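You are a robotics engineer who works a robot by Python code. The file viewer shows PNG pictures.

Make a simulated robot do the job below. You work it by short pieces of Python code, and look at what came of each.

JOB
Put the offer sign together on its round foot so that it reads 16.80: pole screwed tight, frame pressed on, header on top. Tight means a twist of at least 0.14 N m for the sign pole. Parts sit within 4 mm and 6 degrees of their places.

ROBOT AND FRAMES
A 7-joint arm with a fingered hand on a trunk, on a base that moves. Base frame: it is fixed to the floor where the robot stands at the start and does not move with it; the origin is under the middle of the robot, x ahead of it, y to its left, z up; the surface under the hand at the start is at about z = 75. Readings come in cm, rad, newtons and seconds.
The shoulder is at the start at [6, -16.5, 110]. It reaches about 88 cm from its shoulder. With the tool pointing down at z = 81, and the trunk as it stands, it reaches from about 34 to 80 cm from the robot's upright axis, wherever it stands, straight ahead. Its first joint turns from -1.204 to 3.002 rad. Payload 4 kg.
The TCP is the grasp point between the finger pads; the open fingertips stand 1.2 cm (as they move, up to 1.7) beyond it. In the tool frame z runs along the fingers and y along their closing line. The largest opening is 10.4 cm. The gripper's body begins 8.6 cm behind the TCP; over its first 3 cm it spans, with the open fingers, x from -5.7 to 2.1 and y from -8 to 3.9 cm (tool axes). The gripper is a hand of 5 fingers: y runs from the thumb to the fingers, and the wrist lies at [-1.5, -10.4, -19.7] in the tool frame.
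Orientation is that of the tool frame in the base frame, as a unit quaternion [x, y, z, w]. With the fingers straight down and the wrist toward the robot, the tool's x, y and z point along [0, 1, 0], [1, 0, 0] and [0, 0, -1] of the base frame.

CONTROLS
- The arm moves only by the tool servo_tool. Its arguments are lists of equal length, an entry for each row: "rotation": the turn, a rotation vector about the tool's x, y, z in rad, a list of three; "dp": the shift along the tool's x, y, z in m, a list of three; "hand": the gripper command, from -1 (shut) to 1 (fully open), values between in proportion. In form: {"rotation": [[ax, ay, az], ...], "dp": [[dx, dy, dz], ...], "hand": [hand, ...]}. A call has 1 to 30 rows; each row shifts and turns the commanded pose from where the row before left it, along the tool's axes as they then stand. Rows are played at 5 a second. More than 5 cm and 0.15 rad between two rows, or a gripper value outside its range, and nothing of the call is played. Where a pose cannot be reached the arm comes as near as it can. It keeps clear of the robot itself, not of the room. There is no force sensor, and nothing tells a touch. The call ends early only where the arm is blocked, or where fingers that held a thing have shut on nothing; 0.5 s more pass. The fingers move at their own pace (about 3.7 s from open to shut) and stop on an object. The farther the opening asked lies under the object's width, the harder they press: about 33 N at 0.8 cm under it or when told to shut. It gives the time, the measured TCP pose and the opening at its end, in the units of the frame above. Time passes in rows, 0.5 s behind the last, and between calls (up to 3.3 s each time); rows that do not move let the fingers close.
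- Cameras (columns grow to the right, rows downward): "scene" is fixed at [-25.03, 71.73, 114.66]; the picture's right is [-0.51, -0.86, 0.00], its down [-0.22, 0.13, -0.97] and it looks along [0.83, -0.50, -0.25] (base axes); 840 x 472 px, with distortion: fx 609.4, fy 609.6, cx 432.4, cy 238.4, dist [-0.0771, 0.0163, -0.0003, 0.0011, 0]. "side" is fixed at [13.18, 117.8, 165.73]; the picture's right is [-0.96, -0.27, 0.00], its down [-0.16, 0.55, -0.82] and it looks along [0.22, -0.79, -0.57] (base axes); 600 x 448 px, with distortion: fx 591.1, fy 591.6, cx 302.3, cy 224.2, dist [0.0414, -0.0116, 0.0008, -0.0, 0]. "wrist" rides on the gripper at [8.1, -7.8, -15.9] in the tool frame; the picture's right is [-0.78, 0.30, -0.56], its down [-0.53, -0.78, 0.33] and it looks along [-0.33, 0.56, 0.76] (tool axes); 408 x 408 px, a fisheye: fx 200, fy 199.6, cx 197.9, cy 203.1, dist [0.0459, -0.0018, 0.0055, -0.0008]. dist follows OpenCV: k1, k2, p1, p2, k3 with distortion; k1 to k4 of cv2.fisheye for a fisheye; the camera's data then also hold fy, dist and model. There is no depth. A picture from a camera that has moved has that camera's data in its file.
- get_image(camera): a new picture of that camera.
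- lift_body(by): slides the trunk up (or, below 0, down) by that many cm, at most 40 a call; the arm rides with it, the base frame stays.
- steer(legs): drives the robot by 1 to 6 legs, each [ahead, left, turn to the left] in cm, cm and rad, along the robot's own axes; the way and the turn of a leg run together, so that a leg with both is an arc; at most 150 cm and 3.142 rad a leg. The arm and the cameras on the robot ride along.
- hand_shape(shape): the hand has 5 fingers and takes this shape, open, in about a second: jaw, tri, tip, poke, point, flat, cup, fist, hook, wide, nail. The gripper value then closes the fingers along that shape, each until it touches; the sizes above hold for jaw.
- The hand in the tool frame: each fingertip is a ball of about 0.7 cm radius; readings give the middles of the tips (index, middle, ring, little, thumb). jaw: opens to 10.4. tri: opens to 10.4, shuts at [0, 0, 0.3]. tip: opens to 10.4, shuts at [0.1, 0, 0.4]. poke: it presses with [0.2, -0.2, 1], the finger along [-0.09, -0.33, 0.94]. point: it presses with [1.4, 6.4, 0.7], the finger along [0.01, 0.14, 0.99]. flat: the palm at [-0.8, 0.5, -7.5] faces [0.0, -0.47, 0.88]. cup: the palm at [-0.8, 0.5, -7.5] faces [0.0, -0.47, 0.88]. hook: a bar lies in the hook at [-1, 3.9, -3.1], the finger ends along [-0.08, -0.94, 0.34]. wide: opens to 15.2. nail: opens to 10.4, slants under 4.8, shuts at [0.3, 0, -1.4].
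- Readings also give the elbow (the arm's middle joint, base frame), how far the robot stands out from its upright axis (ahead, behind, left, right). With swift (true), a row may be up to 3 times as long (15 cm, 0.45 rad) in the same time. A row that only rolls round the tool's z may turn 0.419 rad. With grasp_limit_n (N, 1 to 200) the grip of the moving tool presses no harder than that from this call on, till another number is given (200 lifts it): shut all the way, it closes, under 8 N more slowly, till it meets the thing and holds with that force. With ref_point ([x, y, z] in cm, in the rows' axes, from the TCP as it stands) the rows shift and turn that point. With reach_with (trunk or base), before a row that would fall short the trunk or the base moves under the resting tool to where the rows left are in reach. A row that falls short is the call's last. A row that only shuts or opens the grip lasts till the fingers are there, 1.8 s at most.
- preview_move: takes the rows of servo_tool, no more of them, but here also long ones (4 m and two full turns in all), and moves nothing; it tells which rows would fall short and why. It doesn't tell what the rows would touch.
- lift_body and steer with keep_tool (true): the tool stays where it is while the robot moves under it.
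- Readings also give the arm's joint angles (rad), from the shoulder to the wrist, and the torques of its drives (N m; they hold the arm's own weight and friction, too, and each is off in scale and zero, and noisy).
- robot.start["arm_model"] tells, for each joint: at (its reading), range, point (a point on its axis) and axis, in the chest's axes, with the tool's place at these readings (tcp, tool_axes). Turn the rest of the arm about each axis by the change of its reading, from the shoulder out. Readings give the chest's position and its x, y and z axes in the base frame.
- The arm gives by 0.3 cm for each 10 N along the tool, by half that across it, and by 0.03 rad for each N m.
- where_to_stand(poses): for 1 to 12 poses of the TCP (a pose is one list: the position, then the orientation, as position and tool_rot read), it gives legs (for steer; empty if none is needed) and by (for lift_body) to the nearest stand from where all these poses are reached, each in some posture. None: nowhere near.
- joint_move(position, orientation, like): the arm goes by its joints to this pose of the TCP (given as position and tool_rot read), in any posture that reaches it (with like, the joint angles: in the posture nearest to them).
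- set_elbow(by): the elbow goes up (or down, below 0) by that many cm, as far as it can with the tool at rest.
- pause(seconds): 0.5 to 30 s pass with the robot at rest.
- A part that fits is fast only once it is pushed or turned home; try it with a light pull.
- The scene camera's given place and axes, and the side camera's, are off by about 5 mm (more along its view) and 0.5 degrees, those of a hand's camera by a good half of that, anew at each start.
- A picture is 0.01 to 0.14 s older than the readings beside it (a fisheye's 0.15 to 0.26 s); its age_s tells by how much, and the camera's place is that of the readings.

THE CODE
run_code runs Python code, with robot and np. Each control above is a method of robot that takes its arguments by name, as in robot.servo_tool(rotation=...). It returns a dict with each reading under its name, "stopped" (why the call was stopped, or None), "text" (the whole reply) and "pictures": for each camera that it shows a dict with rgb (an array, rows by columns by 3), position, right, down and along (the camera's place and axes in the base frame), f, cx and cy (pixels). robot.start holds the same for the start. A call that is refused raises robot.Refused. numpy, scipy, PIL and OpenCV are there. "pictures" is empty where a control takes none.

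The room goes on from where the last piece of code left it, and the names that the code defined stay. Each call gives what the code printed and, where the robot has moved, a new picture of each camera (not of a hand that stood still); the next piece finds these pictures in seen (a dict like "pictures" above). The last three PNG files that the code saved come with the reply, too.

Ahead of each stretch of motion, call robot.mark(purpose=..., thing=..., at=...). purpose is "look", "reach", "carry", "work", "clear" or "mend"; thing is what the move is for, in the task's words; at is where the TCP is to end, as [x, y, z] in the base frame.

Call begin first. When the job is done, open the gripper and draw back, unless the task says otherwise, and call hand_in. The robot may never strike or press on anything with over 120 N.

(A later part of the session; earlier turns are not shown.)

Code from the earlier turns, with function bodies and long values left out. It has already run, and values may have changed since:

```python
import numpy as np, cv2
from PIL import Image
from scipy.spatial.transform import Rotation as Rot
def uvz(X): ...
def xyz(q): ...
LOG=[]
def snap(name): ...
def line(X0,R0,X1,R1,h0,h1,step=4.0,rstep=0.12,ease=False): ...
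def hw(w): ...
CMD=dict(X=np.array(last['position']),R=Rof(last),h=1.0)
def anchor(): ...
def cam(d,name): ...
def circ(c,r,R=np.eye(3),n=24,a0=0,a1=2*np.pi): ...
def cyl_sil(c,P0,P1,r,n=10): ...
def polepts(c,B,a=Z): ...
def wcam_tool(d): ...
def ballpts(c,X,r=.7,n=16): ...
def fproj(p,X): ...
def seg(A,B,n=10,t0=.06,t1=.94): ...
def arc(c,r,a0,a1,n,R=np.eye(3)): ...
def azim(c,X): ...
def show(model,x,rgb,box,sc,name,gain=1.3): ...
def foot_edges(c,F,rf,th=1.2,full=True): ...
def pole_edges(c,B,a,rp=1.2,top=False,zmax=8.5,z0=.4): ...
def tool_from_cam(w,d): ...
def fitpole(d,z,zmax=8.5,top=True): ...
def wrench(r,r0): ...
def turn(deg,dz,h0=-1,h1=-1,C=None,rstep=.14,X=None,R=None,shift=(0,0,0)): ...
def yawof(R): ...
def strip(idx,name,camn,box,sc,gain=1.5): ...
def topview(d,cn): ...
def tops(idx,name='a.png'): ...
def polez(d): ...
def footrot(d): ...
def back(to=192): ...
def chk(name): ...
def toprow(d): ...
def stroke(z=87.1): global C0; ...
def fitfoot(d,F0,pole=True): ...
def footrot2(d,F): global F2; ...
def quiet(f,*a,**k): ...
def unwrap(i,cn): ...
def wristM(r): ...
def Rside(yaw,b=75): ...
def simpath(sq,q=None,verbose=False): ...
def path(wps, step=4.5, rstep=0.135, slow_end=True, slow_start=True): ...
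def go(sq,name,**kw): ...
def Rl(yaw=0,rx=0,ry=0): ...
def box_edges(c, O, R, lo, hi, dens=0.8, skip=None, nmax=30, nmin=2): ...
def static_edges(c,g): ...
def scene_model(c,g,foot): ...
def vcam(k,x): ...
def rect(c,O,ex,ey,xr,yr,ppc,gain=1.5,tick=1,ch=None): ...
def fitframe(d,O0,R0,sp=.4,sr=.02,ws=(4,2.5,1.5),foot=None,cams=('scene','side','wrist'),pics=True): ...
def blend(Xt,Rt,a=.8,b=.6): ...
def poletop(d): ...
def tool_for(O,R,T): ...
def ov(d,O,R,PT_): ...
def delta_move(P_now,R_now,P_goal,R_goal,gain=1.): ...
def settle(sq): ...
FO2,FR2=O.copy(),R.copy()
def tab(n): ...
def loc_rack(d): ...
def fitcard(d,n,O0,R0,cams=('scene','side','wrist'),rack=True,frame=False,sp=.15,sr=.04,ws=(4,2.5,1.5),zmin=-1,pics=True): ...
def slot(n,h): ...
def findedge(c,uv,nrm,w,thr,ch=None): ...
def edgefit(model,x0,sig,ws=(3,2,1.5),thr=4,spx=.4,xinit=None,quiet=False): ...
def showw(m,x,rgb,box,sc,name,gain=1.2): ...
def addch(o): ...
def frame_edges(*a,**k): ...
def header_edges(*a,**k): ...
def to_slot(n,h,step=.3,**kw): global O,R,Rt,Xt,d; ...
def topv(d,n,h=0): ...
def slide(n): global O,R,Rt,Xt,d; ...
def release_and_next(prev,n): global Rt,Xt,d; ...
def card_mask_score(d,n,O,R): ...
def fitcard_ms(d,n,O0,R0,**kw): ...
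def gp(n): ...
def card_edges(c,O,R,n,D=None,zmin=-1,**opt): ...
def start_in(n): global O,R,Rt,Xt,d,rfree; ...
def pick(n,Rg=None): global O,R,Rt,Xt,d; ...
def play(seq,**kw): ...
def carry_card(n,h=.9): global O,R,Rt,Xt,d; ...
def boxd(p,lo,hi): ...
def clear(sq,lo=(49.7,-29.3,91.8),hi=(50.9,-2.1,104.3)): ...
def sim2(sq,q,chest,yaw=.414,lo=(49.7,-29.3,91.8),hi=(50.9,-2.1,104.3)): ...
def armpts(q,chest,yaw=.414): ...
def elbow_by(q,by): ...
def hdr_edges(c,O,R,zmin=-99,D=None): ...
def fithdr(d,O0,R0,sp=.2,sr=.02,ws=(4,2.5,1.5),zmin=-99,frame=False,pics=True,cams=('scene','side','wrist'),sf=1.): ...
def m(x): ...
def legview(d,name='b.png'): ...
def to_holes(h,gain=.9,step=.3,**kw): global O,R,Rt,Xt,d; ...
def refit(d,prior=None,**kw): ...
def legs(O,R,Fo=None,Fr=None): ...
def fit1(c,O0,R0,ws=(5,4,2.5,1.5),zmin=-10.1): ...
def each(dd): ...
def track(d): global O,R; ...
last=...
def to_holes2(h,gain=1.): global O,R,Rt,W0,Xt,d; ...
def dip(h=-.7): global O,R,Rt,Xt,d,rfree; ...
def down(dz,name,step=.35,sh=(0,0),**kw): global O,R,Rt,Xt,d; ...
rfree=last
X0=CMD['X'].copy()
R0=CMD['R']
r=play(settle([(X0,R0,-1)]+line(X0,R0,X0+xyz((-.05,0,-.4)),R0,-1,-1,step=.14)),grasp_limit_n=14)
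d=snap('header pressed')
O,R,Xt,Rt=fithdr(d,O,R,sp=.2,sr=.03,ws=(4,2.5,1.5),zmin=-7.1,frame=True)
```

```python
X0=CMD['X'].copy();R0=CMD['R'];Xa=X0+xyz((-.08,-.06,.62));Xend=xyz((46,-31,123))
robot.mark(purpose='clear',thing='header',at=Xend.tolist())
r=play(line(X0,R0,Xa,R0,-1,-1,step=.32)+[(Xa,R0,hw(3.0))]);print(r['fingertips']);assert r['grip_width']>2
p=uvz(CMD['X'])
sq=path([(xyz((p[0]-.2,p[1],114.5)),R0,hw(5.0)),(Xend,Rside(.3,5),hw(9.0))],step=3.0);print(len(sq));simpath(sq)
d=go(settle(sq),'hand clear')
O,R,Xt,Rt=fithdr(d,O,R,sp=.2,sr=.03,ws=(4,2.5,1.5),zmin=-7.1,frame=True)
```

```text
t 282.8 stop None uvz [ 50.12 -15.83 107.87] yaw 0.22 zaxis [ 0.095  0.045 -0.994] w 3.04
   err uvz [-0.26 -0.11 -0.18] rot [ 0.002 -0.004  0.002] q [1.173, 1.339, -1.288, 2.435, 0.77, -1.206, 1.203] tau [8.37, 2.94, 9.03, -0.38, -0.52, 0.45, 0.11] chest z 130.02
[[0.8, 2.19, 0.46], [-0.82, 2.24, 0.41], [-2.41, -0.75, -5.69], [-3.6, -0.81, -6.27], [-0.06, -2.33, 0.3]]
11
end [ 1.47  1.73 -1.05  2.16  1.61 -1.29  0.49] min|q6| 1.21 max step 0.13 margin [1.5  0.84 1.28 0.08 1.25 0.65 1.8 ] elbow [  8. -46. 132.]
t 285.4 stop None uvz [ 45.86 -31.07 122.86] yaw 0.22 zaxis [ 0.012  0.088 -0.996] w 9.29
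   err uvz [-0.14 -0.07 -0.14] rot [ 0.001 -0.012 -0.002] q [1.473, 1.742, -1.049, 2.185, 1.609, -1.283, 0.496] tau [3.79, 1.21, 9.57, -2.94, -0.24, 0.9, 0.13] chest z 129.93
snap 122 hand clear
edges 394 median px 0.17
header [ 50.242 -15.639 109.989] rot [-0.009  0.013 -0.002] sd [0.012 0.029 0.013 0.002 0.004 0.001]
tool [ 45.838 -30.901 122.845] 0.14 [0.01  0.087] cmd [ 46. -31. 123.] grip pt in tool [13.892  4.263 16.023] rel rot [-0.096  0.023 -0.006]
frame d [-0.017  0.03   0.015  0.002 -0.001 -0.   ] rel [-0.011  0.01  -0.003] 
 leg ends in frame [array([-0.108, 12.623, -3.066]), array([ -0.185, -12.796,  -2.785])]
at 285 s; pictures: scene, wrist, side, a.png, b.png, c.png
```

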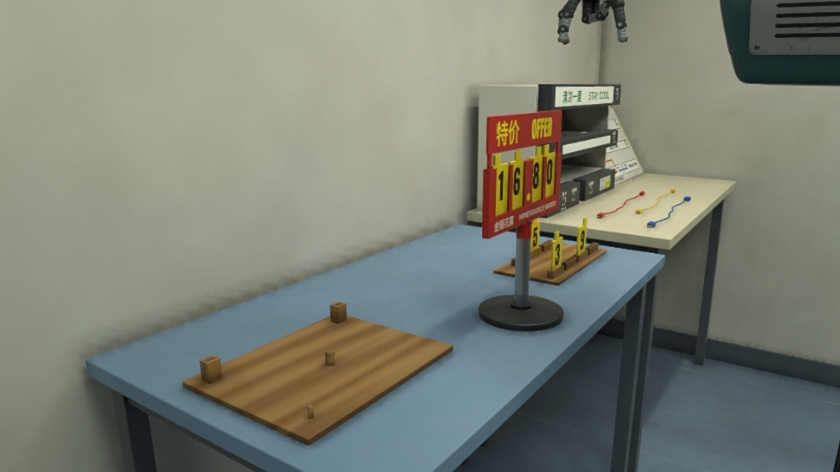

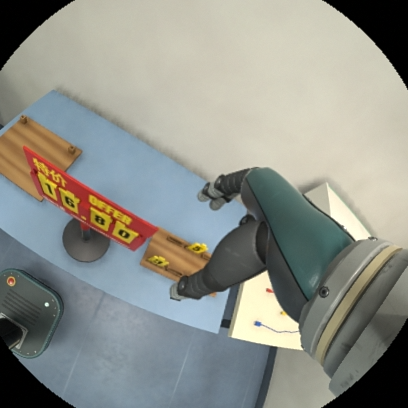

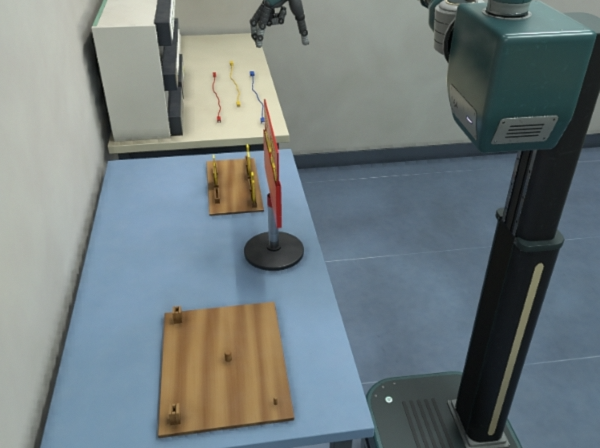

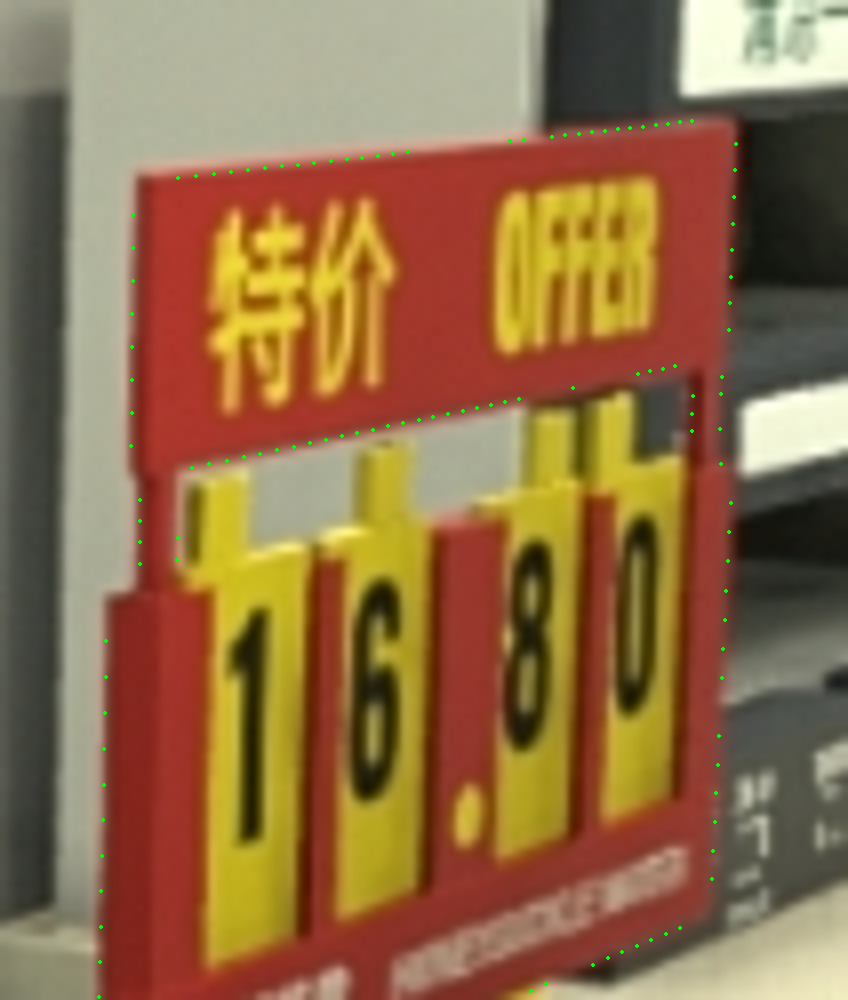

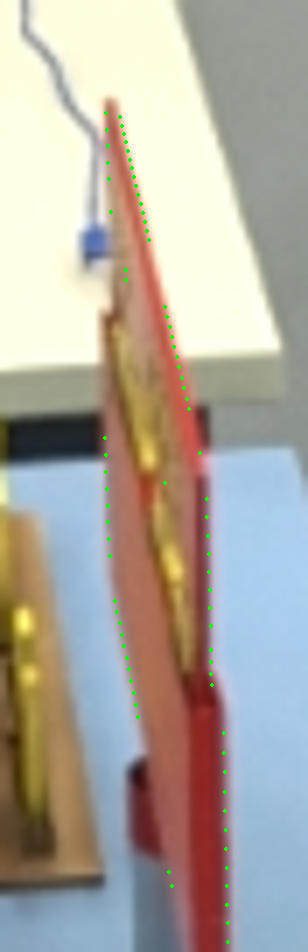

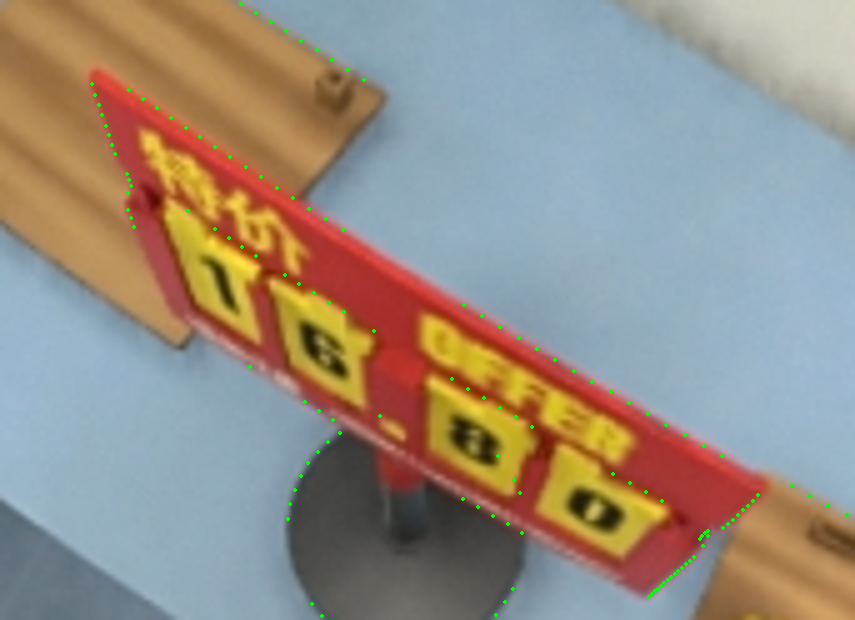

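```python
ims=[]
for i in (120,121,122):
    c=cam(LOG[i],'scene');O_,R_=fit1(c,LOG[i]['hdr'][0]*[1,1,0]+[0,0,109.91],LOG[120]['hdr'][1],ws=(3,2,1.5),zmin=-7.1);print(i,uvz(O_),Rot.from_matrix(FR2.T@R_).as_rotvec(),legs(O_,R_).ravel())
    if i!=121: ims.append(rect(c,FO2-.15*FR2[:,0],-FR2[:,1],-FR2[:,2],(-16,16),(-9,4),38,gain=1.4,tick=2))
Image.fromarray(np.vstack(ims)).save('a.png')
def sh(box):
    x0,y0,x1,y1=box;f=lambda i:cv2.GaussianBlur(LOG[i]['scene']['rgb'][y0:y1,x0:x1,1].astype(np.float32),(0,0),.7)
    return cv2.findTransformECC(f(120),f(122),np.eye(2,3,dtype=np.float32),cv2.MOTION_TRANSLATION,(3,200,1e-7),None,1)[1][:,2]
print('print shift px, left and right',sh((493,119,521,146)),sh((543,116,555,140)))
Image.fromarray(np.vstack([robot.start['pictures']['scene']['rgb'],d['scene']['rgb']])).save('b.png')
Image.fromarray(np.hstack([robot.start['pictures']['side']['rgb'],d['side']['rgb']])).save('c.png')
```

```text
120 [ 50.272 -15.579 109.897] [ 0.003  0.007 -0.002] [ -0.081  12.848  -2.965  -0.126 -12.572  -3.041]
121 [ 50.416 -15.562 109.887] [ 0.006  0.024 -0.002] [ -0.115  12.9    -2.93   -0.179 -12.52   -3.088]
122 [ 50.205 -15.604 109.934] [-0.002  0.001 -0.004] [ -0.061  12.769  -2.993  -0.154 -12.651  -2.939]
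print shift px, left and right [ 0.385 -0.056] [ 0.452 -0.095]
at 285 s; pictures: a.png, b.png, c.png
```

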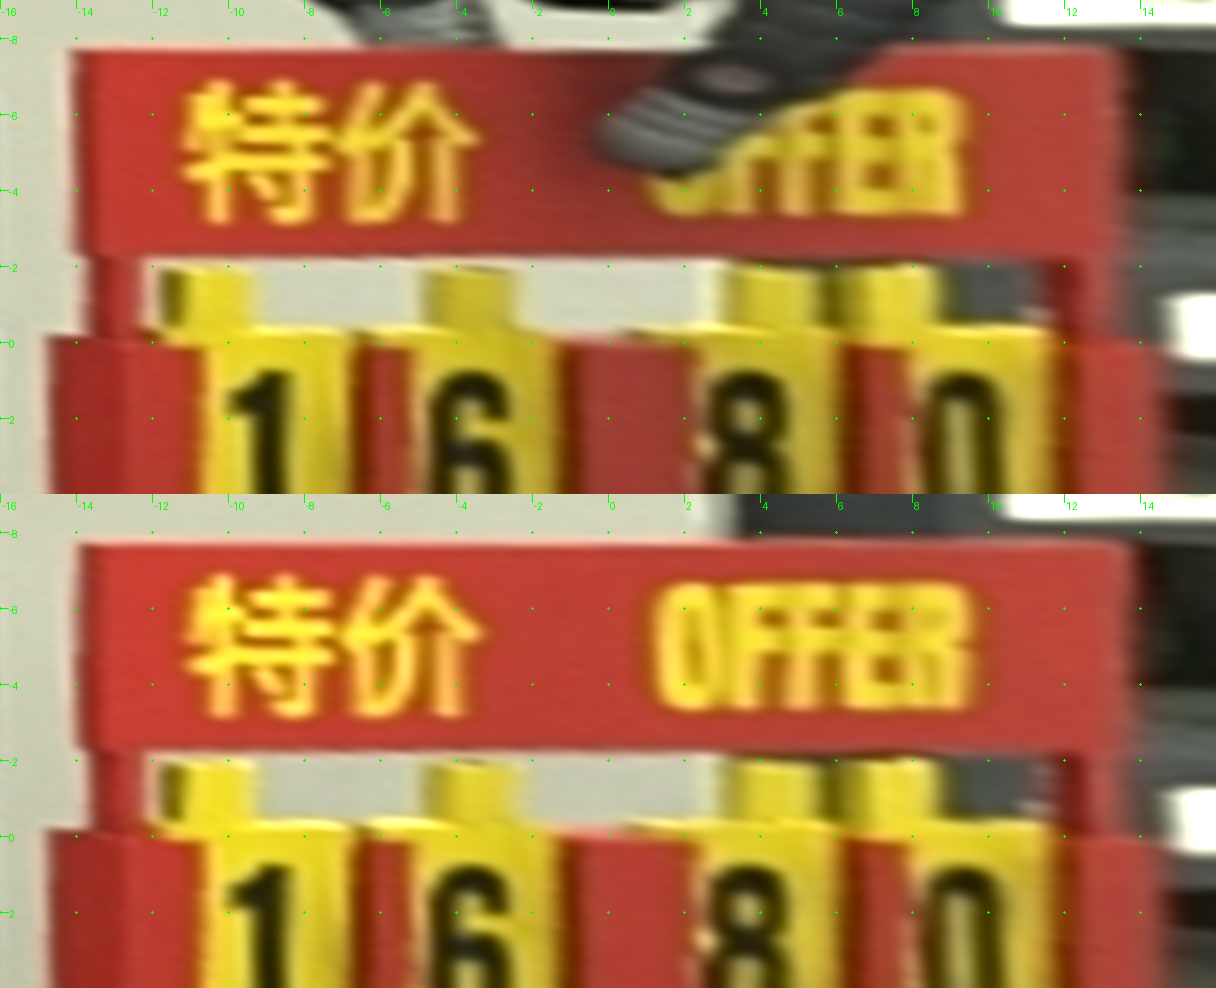

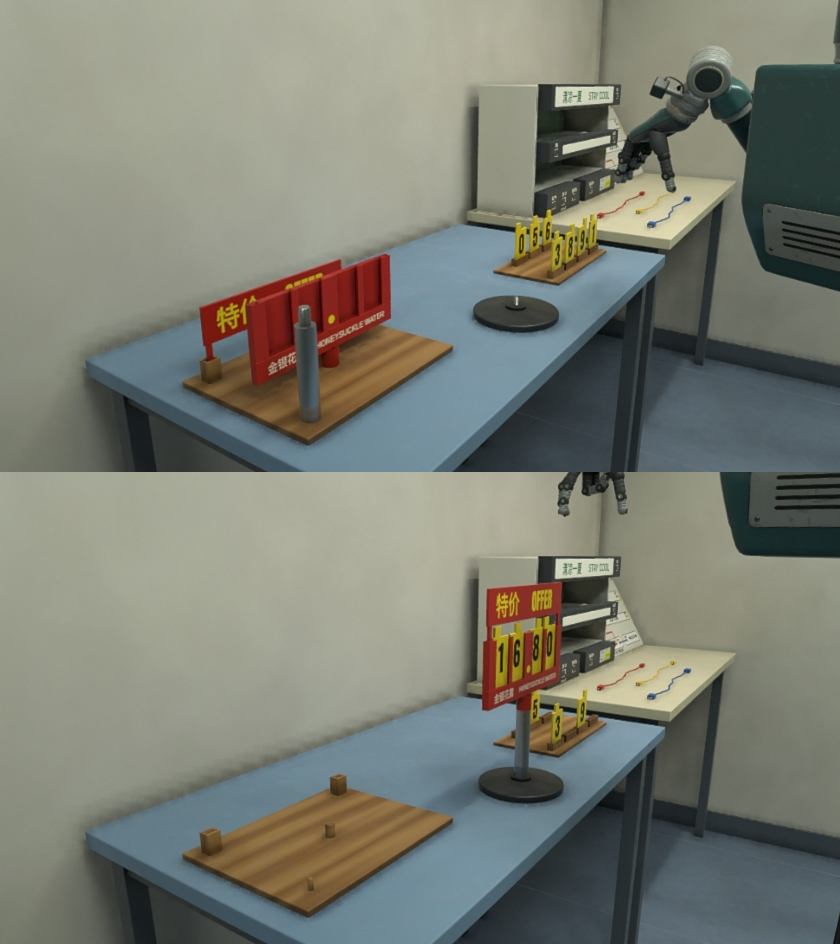

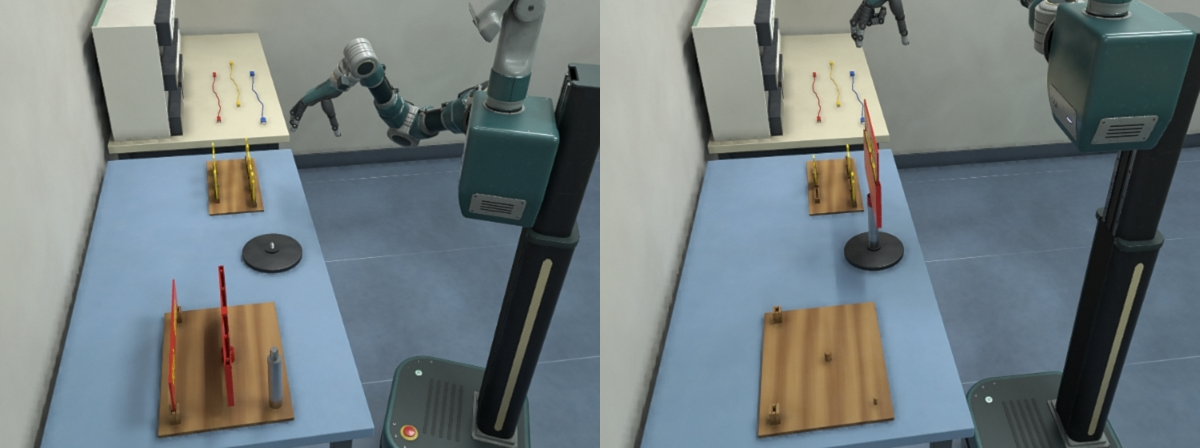

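Request:
hand_in()

```text
Handed in.
```

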